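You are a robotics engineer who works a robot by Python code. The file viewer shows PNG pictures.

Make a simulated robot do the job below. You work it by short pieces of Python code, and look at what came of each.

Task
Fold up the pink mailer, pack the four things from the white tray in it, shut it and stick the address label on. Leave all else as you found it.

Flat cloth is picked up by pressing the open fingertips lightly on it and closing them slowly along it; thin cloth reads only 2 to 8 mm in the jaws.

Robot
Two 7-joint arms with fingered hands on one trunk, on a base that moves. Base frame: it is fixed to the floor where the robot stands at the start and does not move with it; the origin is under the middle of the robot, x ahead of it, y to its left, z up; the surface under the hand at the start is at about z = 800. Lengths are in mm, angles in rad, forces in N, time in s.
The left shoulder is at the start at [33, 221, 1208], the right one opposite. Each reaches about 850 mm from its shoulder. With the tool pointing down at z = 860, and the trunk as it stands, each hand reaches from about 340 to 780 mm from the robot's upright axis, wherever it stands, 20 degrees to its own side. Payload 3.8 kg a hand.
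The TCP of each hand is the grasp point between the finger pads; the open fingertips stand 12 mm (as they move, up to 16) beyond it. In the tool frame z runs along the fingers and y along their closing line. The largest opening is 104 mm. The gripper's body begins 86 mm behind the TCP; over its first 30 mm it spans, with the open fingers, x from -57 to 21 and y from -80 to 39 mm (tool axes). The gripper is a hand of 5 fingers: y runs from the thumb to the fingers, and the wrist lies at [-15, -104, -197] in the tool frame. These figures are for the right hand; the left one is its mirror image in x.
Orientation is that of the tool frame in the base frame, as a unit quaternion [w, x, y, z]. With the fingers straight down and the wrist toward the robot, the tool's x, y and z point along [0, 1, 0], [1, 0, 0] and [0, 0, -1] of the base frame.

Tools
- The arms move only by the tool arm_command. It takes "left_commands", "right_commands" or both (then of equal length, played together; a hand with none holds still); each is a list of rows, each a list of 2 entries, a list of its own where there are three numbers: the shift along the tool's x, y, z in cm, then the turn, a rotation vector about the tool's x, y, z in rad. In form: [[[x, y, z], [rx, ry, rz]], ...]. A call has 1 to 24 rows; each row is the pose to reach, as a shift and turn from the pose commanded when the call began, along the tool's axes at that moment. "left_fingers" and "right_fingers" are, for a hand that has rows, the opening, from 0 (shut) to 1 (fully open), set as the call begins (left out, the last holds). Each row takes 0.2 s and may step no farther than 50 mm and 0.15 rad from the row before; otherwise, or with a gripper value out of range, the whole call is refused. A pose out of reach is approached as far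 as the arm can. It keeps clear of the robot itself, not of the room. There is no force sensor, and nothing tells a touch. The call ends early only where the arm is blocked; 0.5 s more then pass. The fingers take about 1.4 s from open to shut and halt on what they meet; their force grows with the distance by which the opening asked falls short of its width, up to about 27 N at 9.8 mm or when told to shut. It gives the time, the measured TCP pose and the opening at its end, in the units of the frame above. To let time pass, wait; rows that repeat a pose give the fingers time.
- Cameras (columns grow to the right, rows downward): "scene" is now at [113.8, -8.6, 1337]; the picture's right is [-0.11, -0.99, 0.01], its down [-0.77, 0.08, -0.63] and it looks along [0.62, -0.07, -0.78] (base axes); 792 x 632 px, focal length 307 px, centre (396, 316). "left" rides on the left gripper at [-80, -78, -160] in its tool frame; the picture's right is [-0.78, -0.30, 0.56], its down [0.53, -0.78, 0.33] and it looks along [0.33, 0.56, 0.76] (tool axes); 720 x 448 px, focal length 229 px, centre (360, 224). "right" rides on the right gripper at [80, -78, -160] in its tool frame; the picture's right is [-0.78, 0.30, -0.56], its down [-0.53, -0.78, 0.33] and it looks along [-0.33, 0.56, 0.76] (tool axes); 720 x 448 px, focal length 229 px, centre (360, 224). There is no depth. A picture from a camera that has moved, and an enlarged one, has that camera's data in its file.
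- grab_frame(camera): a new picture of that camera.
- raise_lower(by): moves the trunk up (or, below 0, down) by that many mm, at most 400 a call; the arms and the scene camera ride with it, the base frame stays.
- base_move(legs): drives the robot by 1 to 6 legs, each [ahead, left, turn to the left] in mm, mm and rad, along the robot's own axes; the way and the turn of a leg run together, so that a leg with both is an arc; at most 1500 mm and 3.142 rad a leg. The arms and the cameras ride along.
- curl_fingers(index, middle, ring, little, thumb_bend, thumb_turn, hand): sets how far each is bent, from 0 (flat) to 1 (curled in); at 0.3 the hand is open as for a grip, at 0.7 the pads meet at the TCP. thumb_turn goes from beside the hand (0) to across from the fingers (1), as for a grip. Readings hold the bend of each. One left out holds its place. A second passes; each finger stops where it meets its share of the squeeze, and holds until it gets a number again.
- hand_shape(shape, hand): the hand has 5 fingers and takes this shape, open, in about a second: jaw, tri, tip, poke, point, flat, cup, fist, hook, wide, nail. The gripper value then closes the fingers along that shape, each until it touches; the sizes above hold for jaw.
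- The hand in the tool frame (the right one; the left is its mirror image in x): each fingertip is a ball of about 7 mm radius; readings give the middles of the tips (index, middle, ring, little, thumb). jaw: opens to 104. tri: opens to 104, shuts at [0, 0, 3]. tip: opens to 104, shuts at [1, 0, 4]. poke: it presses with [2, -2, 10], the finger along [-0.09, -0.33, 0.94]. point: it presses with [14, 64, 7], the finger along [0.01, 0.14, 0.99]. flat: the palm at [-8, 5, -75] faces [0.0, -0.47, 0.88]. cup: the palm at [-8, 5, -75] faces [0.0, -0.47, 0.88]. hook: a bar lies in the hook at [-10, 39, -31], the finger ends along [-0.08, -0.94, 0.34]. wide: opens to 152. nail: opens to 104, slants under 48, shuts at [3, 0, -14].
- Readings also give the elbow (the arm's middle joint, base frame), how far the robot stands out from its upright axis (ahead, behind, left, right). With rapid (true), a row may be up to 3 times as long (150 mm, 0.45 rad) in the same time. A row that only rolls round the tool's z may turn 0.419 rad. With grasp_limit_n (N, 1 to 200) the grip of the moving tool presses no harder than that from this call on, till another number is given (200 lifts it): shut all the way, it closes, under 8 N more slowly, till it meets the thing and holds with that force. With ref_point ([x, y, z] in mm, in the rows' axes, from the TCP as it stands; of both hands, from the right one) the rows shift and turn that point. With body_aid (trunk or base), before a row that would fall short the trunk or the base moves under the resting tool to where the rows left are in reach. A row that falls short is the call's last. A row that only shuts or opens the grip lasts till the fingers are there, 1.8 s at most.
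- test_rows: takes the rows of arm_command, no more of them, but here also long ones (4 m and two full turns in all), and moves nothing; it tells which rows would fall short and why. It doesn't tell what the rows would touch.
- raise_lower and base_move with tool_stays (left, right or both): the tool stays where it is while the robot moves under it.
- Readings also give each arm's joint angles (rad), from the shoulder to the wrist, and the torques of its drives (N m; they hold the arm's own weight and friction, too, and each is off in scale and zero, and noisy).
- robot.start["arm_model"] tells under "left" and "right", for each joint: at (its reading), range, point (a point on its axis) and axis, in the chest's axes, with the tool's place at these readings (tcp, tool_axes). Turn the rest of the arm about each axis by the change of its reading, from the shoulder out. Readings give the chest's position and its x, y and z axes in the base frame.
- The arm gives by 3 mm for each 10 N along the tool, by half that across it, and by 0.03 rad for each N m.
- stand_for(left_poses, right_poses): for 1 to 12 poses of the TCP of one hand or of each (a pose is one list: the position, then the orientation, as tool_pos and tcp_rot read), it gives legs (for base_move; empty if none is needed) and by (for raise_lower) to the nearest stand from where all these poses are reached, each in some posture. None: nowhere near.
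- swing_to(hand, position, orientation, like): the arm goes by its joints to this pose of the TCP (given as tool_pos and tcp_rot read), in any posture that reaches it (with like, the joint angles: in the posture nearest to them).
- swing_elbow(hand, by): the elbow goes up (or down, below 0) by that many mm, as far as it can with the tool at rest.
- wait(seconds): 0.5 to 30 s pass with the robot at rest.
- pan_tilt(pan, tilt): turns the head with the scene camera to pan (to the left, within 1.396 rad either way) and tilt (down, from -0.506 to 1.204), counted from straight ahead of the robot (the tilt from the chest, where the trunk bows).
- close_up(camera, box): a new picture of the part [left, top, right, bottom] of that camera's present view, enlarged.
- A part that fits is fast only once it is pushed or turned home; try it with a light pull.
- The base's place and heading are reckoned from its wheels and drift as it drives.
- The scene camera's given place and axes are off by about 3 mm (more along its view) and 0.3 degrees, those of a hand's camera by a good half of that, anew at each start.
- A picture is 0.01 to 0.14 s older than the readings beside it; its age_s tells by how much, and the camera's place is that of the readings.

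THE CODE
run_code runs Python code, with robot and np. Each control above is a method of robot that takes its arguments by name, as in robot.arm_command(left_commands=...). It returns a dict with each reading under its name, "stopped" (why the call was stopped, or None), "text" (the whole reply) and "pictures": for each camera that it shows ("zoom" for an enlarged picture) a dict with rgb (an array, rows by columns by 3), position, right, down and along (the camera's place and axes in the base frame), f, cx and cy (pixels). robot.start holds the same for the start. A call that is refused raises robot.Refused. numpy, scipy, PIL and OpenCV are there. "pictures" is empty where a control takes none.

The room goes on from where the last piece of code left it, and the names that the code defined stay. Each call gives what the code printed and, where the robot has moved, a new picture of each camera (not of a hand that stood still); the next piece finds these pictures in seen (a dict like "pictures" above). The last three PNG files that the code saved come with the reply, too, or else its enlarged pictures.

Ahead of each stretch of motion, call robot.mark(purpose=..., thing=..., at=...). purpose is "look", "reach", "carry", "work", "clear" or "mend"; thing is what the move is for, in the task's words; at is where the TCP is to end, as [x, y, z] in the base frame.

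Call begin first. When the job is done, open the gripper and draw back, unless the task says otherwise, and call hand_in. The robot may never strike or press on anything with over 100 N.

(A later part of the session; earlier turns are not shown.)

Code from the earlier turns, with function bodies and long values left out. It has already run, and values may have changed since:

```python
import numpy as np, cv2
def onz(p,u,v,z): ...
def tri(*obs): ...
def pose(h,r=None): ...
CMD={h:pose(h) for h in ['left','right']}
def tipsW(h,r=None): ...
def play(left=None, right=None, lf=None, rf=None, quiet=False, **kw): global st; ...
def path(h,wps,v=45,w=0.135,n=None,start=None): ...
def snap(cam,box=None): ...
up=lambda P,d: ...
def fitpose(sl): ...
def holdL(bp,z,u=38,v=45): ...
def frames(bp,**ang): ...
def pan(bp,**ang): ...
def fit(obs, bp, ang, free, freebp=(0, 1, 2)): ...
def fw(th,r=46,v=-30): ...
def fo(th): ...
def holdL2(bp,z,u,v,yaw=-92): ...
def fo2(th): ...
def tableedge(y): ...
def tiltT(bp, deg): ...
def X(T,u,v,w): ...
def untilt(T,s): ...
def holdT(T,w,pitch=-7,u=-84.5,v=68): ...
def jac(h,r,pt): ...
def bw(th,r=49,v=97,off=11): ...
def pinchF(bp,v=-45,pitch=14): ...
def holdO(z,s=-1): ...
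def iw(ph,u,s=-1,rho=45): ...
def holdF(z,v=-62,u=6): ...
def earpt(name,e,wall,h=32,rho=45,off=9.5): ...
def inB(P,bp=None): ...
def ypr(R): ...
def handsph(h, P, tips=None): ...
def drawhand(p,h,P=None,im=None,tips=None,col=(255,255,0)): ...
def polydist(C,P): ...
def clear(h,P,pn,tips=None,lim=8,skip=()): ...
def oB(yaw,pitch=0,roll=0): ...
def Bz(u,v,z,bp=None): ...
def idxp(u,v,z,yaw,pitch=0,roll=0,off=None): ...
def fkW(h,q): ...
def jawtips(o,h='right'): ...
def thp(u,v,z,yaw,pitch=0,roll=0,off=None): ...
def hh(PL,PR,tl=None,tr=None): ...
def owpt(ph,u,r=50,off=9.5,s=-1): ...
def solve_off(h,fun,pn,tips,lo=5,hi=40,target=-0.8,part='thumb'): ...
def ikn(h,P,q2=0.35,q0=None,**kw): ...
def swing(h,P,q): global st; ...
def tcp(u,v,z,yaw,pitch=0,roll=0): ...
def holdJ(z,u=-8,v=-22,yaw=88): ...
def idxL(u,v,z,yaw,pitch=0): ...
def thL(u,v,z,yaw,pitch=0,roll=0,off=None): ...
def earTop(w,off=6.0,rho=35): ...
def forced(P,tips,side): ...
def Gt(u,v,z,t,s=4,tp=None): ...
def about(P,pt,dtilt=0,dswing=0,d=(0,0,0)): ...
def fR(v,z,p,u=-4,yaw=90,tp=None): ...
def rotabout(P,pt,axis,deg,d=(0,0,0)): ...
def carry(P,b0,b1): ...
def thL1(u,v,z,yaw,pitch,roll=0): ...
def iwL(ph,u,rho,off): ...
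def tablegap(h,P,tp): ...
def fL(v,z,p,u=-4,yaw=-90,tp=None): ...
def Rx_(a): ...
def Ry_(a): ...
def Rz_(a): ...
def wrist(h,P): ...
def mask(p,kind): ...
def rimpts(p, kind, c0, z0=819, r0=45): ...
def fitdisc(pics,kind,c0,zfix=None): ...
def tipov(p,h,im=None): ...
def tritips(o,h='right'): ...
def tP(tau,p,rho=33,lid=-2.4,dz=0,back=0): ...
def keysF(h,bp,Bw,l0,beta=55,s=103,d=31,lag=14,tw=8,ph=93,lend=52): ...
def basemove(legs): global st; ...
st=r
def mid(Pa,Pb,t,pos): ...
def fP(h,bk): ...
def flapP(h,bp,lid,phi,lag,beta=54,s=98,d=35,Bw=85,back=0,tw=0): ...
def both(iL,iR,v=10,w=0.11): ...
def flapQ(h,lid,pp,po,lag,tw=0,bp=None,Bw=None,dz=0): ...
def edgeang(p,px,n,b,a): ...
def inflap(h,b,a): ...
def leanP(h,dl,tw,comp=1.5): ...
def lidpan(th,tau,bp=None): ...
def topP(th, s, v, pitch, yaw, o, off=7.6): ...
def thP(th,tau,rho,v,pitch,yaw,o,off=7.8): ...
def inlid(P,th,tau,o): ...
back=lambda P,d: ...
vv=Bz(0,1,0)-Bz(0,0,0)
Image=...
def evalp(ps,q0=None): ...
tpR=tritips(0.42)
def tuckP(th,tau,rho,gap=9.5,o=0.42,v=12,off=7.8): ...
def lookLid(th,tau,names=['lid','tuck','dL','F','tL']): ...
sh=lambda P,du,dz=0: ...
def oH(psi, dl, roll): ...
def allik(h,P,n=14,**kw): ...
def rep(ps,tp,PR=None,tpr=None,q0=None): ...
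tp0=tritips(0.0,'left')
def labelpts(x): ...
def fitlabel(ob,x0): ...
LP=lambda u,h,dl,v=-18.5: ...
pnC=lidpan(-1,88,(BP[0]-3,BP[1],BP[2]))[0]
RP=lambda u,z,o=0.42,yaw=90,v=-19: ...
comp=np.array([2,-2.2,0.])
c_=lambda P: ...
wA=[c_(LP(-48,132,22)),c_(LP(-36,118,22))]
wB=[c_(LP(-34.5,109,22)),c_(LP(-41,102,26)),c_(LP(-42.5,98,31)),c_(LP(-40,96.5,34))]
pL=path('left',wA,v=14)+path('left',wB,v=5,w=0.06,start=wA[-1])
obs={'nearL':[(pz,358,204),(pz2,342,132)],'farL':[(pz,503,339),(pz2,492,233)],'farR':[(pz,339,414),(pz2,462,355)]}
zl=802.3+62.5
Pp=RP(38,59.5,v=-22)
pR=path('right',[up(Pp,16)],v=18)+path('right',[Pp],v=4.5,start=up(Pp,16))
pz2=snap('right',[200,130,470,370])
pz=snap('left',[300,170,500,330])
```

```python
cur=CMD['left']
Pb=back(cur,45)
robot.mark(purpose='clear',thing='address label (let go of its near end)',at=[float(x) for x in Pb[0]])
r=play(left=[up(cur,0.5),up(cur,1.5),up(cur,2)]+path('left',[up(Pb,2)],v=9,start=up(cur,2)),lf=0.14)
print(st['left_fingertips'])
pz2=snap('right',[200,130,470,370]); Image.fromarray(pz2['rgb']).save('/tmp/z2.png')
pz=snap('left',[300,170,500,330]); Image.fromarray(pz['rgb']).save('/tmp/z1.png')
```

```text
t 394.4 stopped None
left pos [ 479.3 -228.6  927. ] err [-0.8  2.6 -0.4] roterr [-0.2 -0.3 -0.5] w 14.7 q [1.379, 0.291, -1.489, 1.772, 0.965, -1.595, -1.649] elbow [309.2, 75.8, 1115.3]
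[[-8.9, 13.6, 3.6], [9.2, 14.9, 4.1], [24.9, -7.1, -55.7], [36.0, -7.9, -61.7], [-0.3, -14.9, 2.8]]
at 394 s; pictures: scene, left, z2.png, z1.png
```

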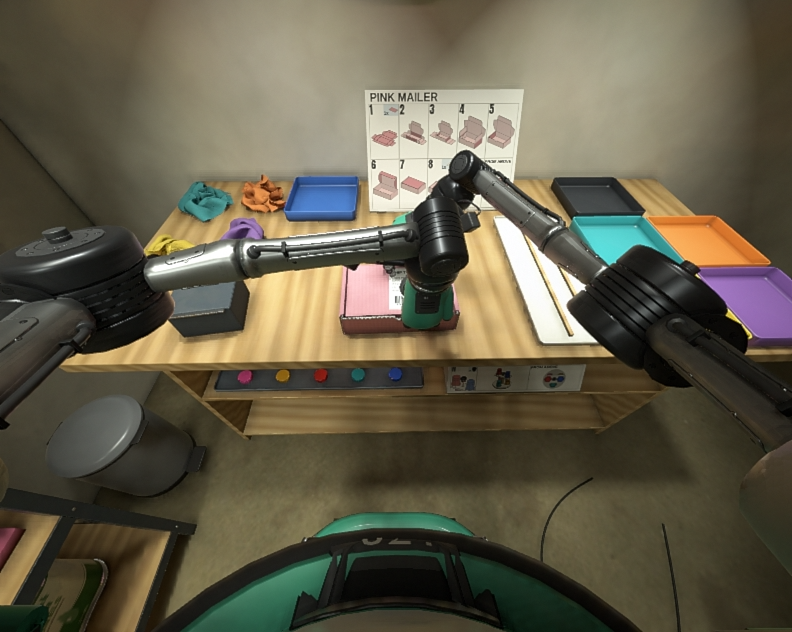

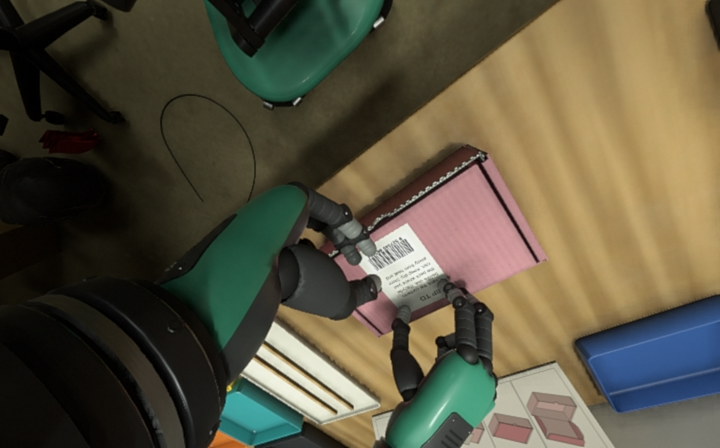

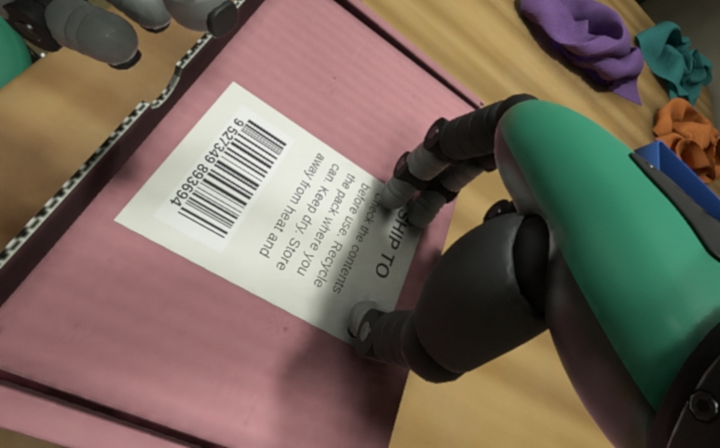

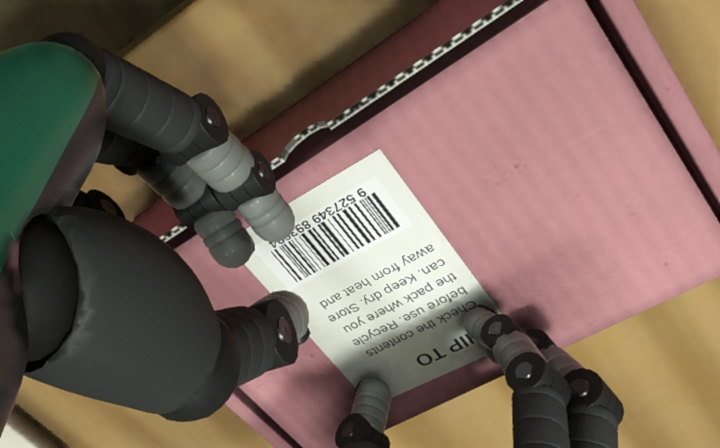

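```python
X_,e=tri((pz,380,149),(pz2,233,81)); print('nearL',inB(X_).round(1),e)
for k,x in (('nearL',(233,81)),('nearR',(114,219))): print(k,inB(onz(pz2,*x,802.3+59.5)).round(1))
cur=CMD['left']
Lrest=(np.array([425,-60,990.]),oH(-8,28,180))
pL=path('left',[(cur[0]+[-15,15,15],cur[1]),Lrest],v=30)
def dab(u,z,v): 
    P=RP(u,z,v=v); return P
P1=RP(38,56.5,v=-22); P2=RP(1,54.5,v=-21); P3=RP(-39,53,v=-20)
pR=[P1,P1,P1,P1]
hop=lambda A,B_:[up(A,8),(A[0]*0.7+B_[0]*0.3+[0,0,17],A[1]),(A[0]*0.25+B_[0]*0.75+[0,0,18],A[1]),up(B_,13),up(B_,8),up(B_,4),B_,B_,B_,B_]
pR+=hop(P1,P2)
print(len(pL),len(pR),min(hh(pL[min(i,len(pL)-1)],P,tritips(0.6,'left'),tpR)[2] for i,P in enumerate(pR)),hh(Lrest,P3,tritips(1,'left'),tpR))
print(evalp(pL)[-1].round(2),[tablegap('left',P,tritips(1,'left')) for P in pL[:3]],[clear('left',P,pnC,tritips(min(1,0.14+0.15*(i+2)),'left'),lim=25) for i,P in enumerate(pL[:4])])
```

```text
nearL [[-58.5  18.8  58.5]] [0.7, 0.7]
nearL [[-58.9  17.6  59.5]]
nearR [[-62.  -57.7  59.5]]
7 14 81.6 ('middleT', 'index', 148.0)
[ 1.41  1.04 -1.38  2.42  1.05 -1.5  -1.92] [('middleT', 84.7), ('middleT', 92.1), ('middleT', 99.4)] [{}, {}, {}, {}]
at 394 s; pictures: none, as the robot has not moved
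```

```python
P2=RP(-1,54.5,v=-21); P3=RP(-41,53,v=-20)
pR=[P1,P1,P1,P1]+hop(P1,P2)
robot.mark(purpose='work',thing='address label (press it on)',at=[float(x) for x in P2[0]])
r=play(left=pL,right=pR,lf=0.9)
print(inB(tipsW('right')).round(1),st['right_fingertips'],st['right_joint torques'])
pz2=snap('right',[200,130,470,370]); Image.fromarray(pz2['rgb']).save('/tmp/z2.png')
pz3=snap('scene',[320,230,480,350]); Image.fromarray(pz3['rgb']).save('/tmp/z3.png')
```

```text
t 398.0 stopped None
left pos [424.8 -58.8 989.3] err [-0.2  1.2 -0.7] roterr [ 0.2 -0.3 -0.3] w 94.7 q [1.398, 1.044, -1.374, 2.419, 1.04, -1.494, -1.929] elbow [201.4, 258.0, 1152.6]
right pos [ 557.  -225.7  872.5] err [-0.6  1.3  5.5] roterr [ 0.2 -0.2 -0.5] w 42.0 q [1.14, 0.312, -0.984, 1.063, 1.508, -1.318, -1.094] elbow [289.2, -490.0, 1064.1]
[[-10.4   9.7  65.8]
 [  8.1   8.3  66.3]
 [ 23.9 -26.9 125.5]
 [ 34.6 -28.2 131.4]
 [ -1.4 -49.5  65.9]] [[9.3, 28.8, 4.5], [-9.2, 27.6, 4.0], [-25.6, -7.3, -55.2], [-36.3, -8.4, -61.1], [-0.2, -30.3, 4.2]] [9.97, 0.36, 2.93, 2.51, -0.09, 0.19, -0.12]
at 398 s; pictures: scene, right, left, z2.png, z3.png
```

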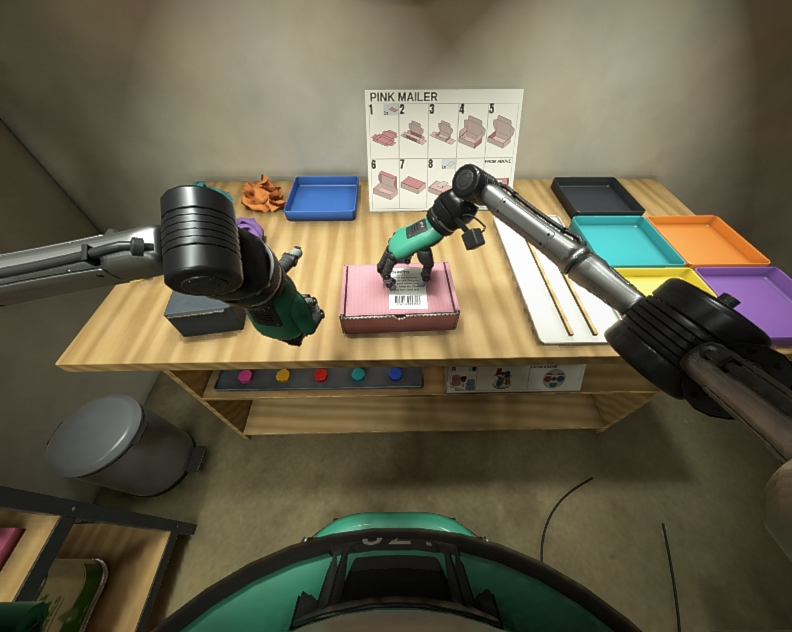

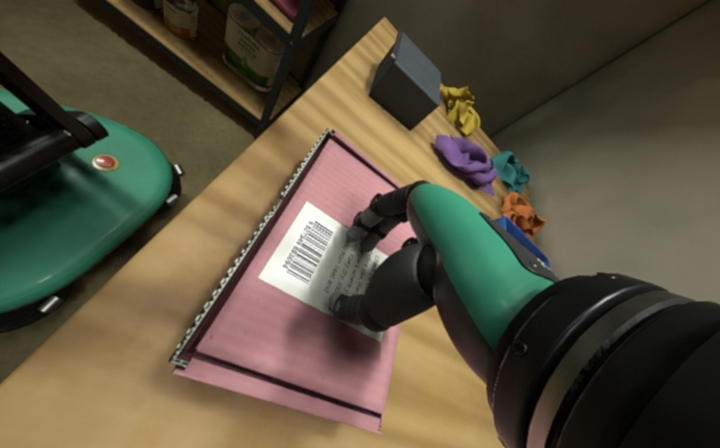

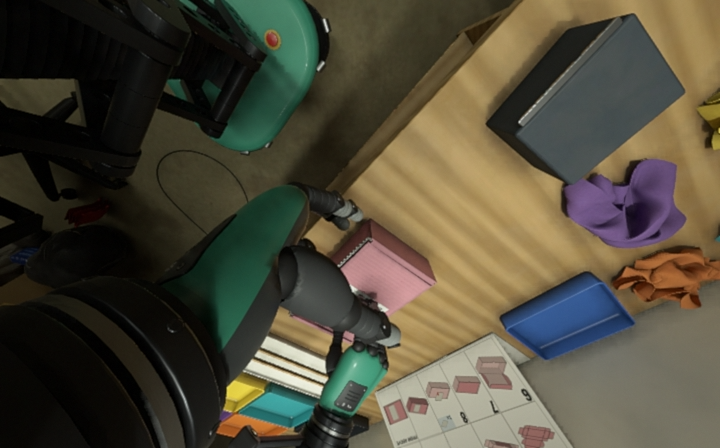

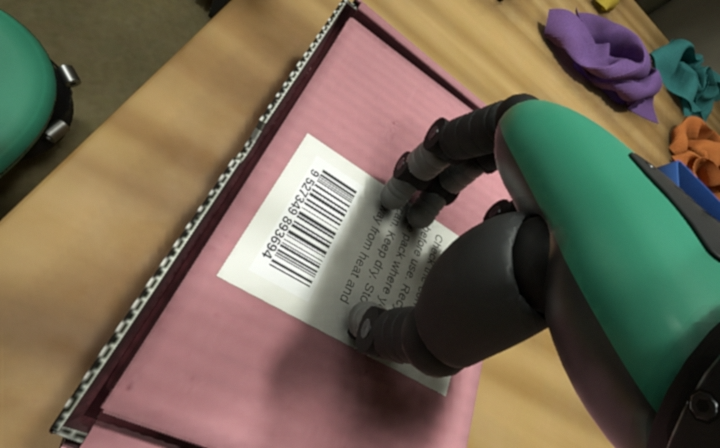

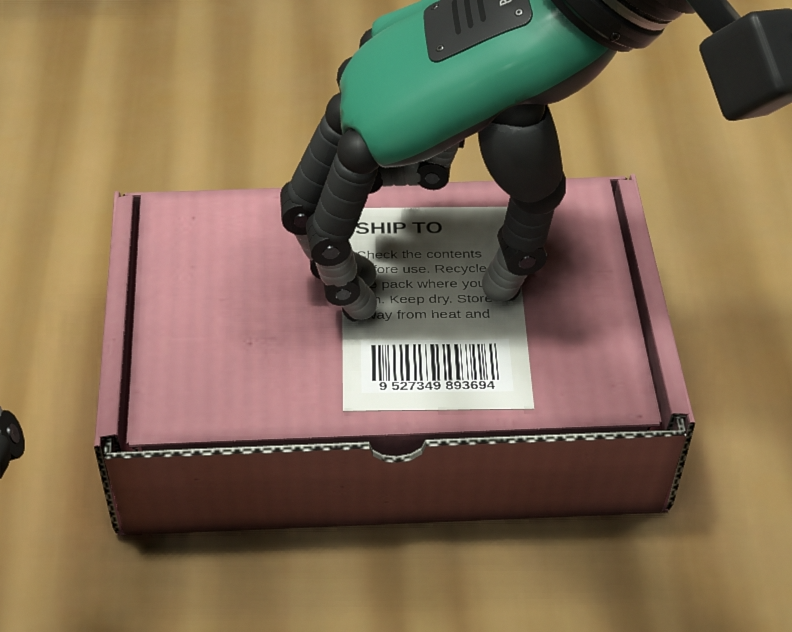

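```python
before=pz3
P3=RP(-41,54,v=-22)
pR=hop(P2,P3)
robot.mark(purpose='work',thing='address label (press its near end on)',at=[float(x) for x in P3[0]])
r=play(right=pR)
print(inB(tipsW('right')).round(1))
zc=pose('right')[0][2]-CMD['right'][0][2]; print('overtravel',zc)
Pe=up(P3,zc-2.2)
rub=[Pe]+[(Pe[0]+vv*d,Pe[1]) for d in (2,4.5,7)]
robot.mark(purpose='work',thing='address label (light rub to check that it holds)',at=[float(x) for x in rub[-1][0]])
r=play(right=rub)
print(inB(tipsW('right')).round(1))
pz3=snap('scene',[320,230,480,350]); Image.fromarray(pz3['rgb']).save('/tmp/z3.png')
Image.fromarray(((pz3['rgb'].astype(int)+before['rgb'])//2).astype(np.uint8)).save('/tmp/z2.png')
```

```text
t 400.4 stopped None
right pos [ 519.1 -228.5  871.1] err [1.4 1.6 4.6] roterr [ 0.1 -0.1 -0.6] w 42.1 q [1.051, 0.426, -0.979, 1.319, 1.478, -1.302, -0.97] elbow [266.2, -520.2, 1047.4]
[[-48.3   8.9  64.3]
 [-30.9   7.8  65.1]
 [-14.  -27.7 124. ]
 [ -3.3 -28.9 130. ]
 [-39.6 -49.   66.1]]
overtravel 4.615000000000123
t 401.5 stopped None
right pos [ 517.8 -222.1  871.3] err [0.6 1.  2.4] roterr [ 0.2 -0.1 -0.5] w 44.5 q [1.051, 0.415, -0.981, 1.318, 1.473, -1.299, -0.962] elbow [270.1, -518.2, 1045.1]
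[[-49.4  15.4  64.6]
 [-31.   14.6  65.7]
 [-14.9 -21.3 124.2]
 [ -4.2 -22.5 130.1]
 [-40.1 -43.4  66.7]]
at 402 s; pictures: scene, right, z3.png, z2.png
```

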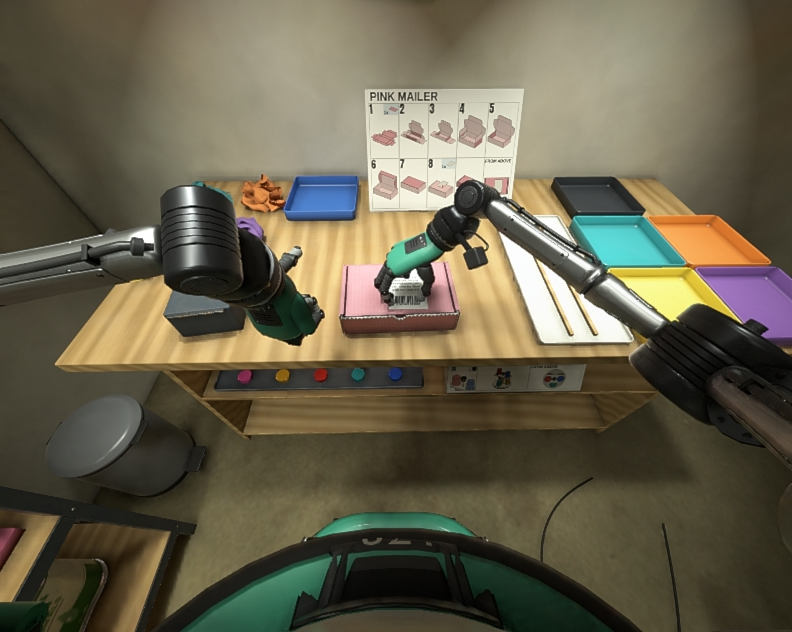

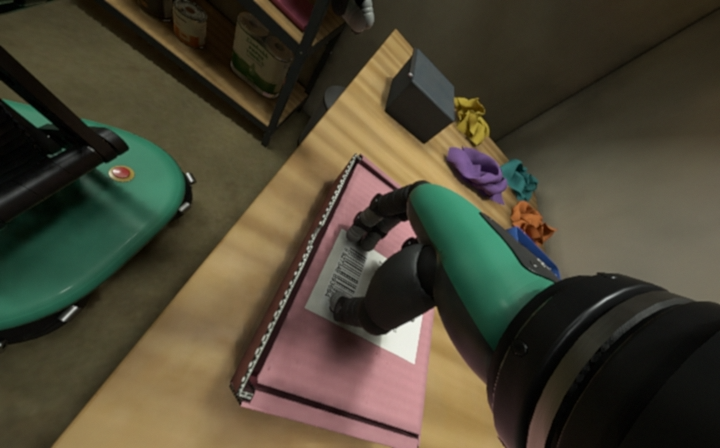

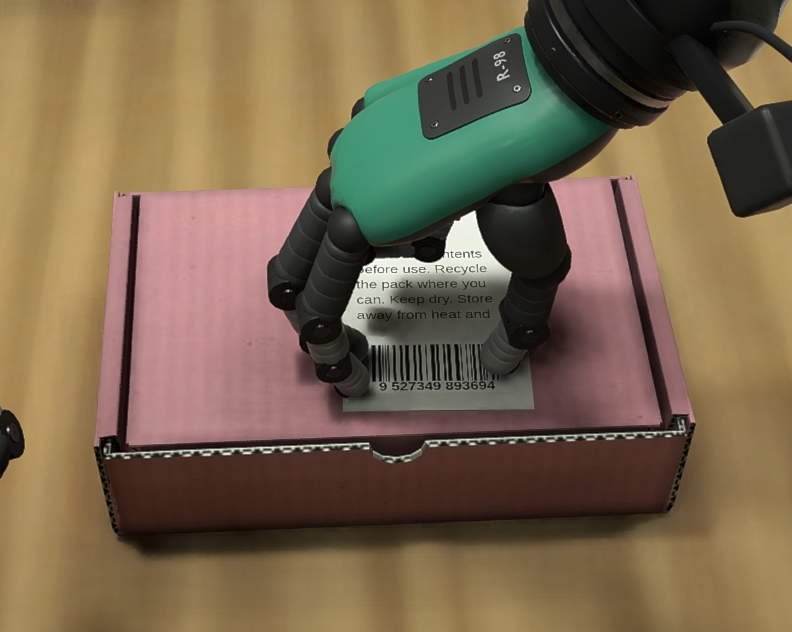

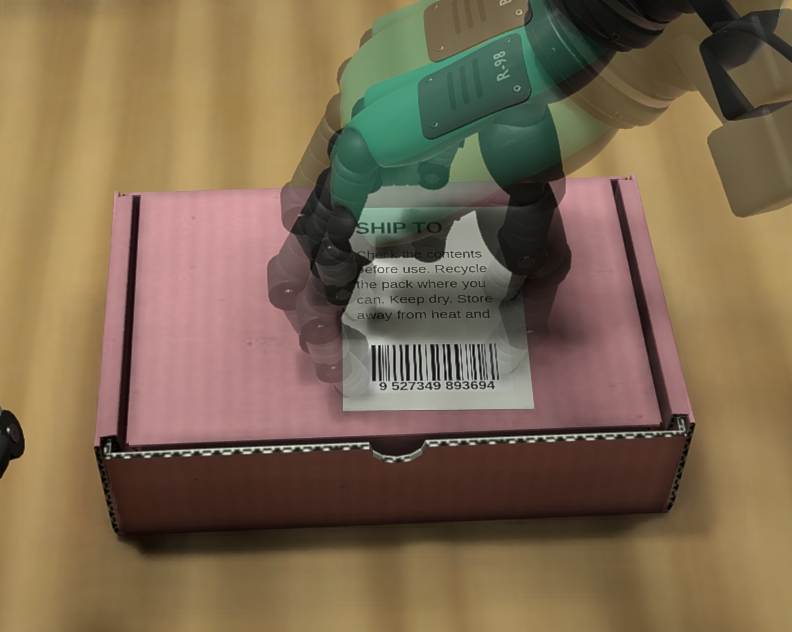

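```python
S0=RP(-41,56.4,v=-21)
stroke=[(CMD['right'][0]*0.5+S0[0]*0.5,S0[1]),S0,S0]+[RP(u,56.4+(u+41)*0.031,v=-21.5) for u in np.linspace(-33,40,8)]
robot.mark(purpose='work',thing='address label (smooth it down)',at=[float(x) for x in stroke[-1][0]])
r=play(right=stroke,rf=0.14)
print(inB(tipsW('right')).round(1))
Pn=CMD['right']; Rrest=(np.array([470,-400,1010.]),oB(40,10))
pR=path('right',[up(Pn,30)],v=12)
pR2=path('right',[mid(Pn,Rrest,0.2,Pn[0]+[-15,-25,75]),Rrest],v=35,start=pR[-1])
robot.mark(purpose='clear',thing='pink mailer',at=[float(x) for x in Rrest[0]])
r=play(right=pR+pR2,rf=1.0)
pz3=snap('scene',[320,230,480,350]); Image.fromarray(pz3['rgb']).save('/tmp/z3.png')
```

```text
t 404.2 stopped None
right pos [ 599.7 -224.   873.8] err [1.2 1.3 2.4] roterr [ 0.3  0.1 -0.5] w 14.1 q [1.258, 0.129, -0.946, 0.66, 1.504, -1.354, -1.283] elbow [310.9, -436.9, 1092.9]
[[ 31.7  -4.6  67.2]
 [ 48.7  -6.4  67.7]
 [ 67.  -27.6 126.6]
 [ 78.  -28.4 132.7]
 [ 40.4 -34.5  68.9]]
t 407.0 stopped None
right pos [ 469.8 -399.2 1008.8] err [-0.2  0.8 -1.2] roterr [ 0.2 -0.1 -0.6] w 102.1 q [0.792, 1.272, -0.635, 2.128, 1.435, -0.935, -0.019] elbow [116.8, -696.9, 1126.2]
at 407 s; pictures: scene, right, z3.png
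```

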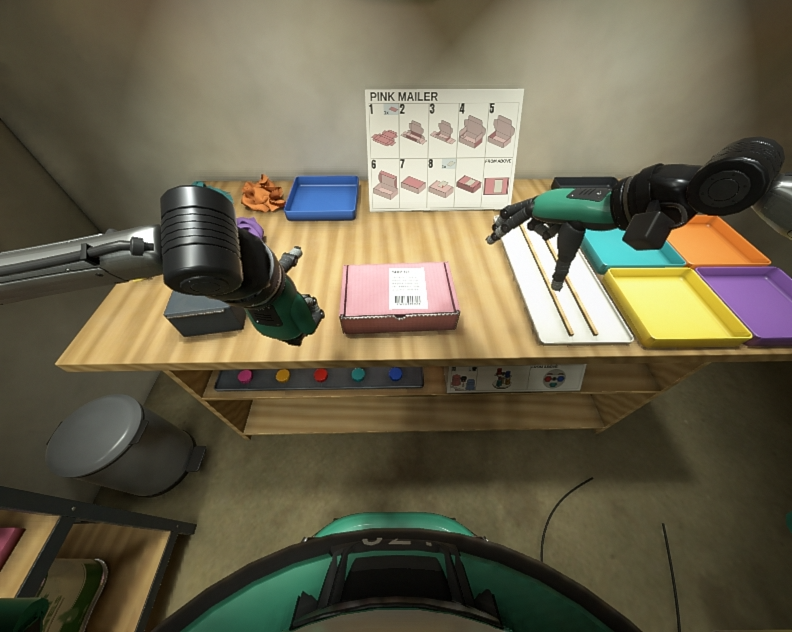

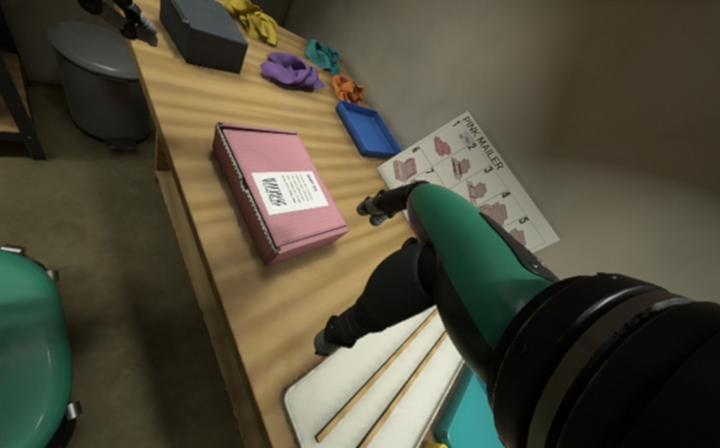

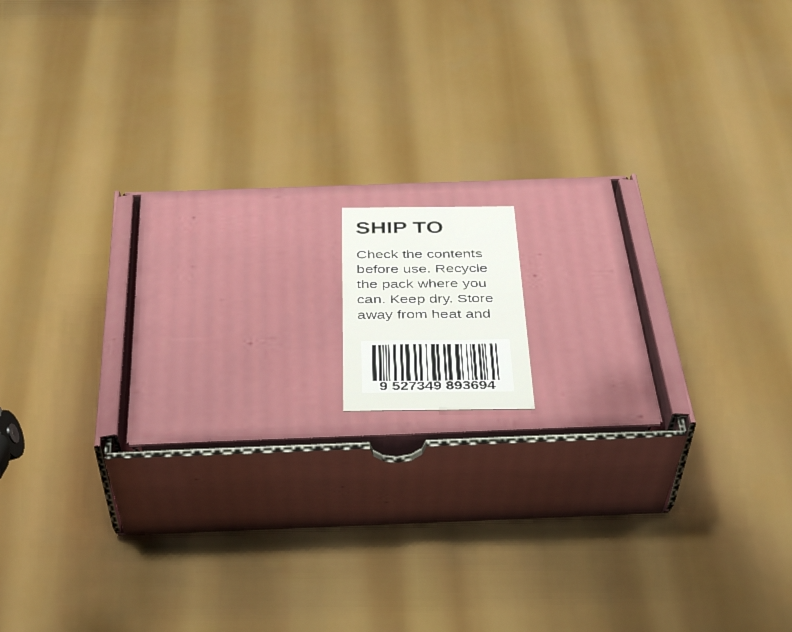

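```python
r=robot.wait(seconds=3); st=r
p0=robot.start['pictures']['scene']; pN=snap('scene')
def top(p,z=805):
    xs=np.arange(1050,380,-1.25); ys=np.arange(520,-1150,-1.25); Xg,Yg=np.meshgrid(xs,ys,indexing='ij')
    P=np.stack([Xg,Yg,np.full_like(Xg,z)],-1).reshape(-1,3); d=P-np.array(p['position'])
    zc=d@np.array(p['along']); u=p['cx']+p['f']*(d@np.array(p['right']))/zc; v=p['cy']+p['f']*(d@np.array(p['down']))/zc
    return cv2.remap(p['rgb'],u.reshape(Xg.shape).astype(np.float32),v.reshape(Xg.shape).astype(np.float32),cv2.INTER_LINEAR)
Image.fromarray(np.vstack([top(p0),top(pN)])).save('/tmp/z1.png')
Image.fromarray(snap('right',[190,100,370,280])['rgb']).save('/tmp/z2.png')
Image.fromarray(snap('scene',[320,230,480,350])['rgb']).save('/tmp/z3.png')
```

```text
at 410 s; pictures: scene, z1.png, z2.png, z3.png
```

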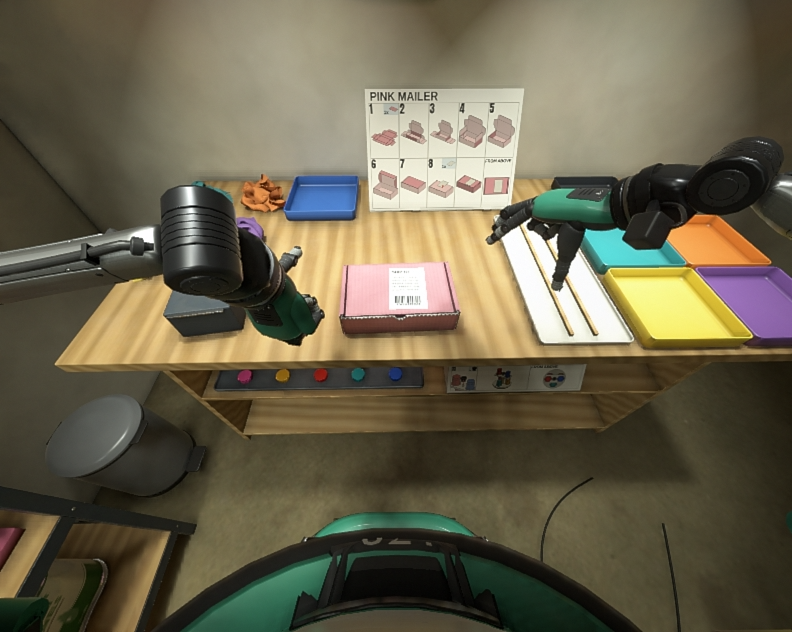

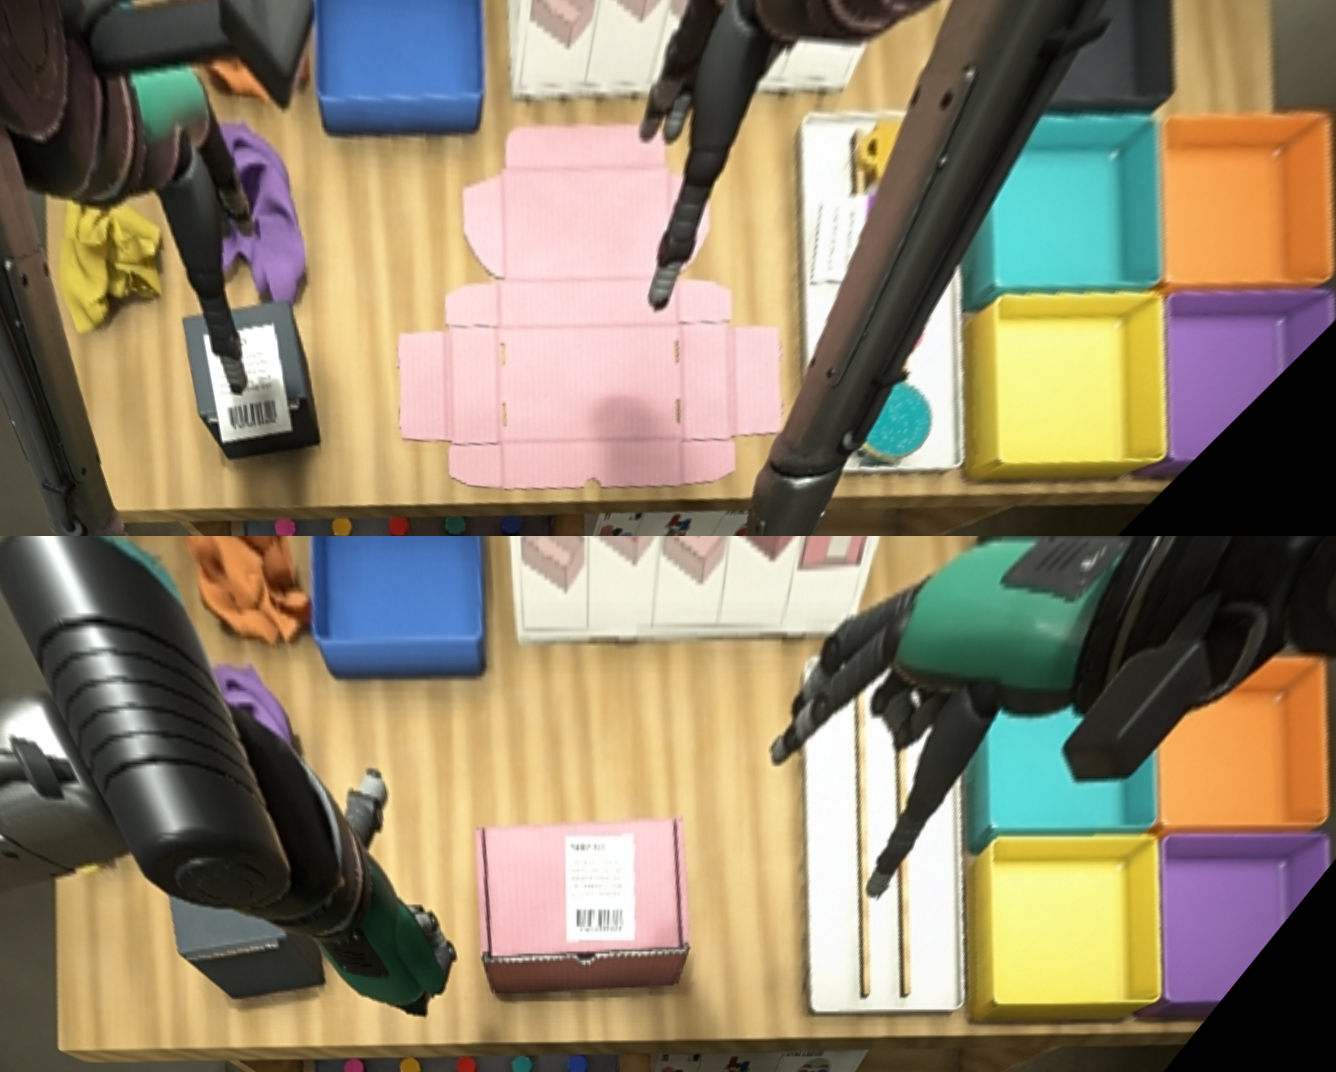

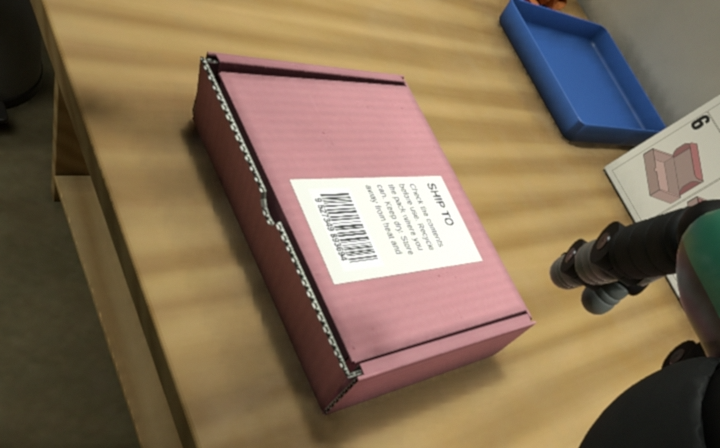

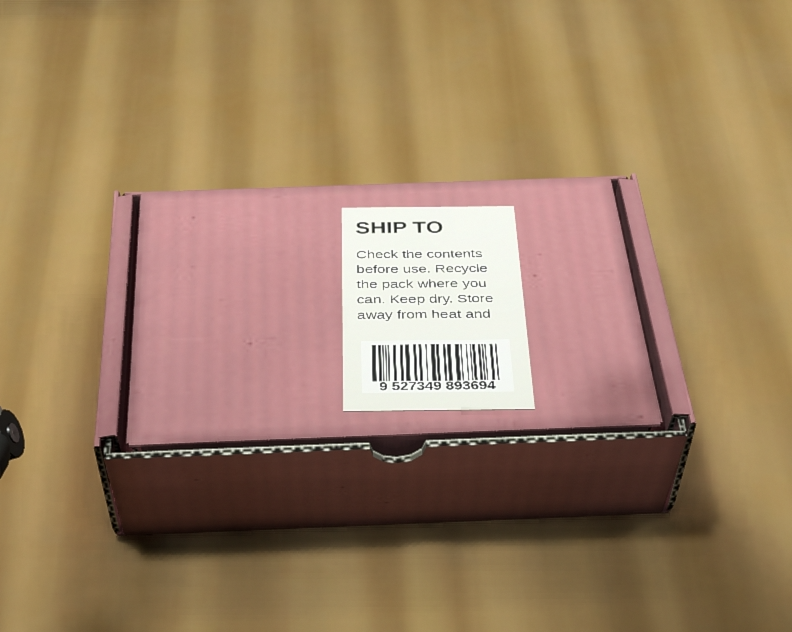

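Request:
hand_in()

```text
Handed in.
```

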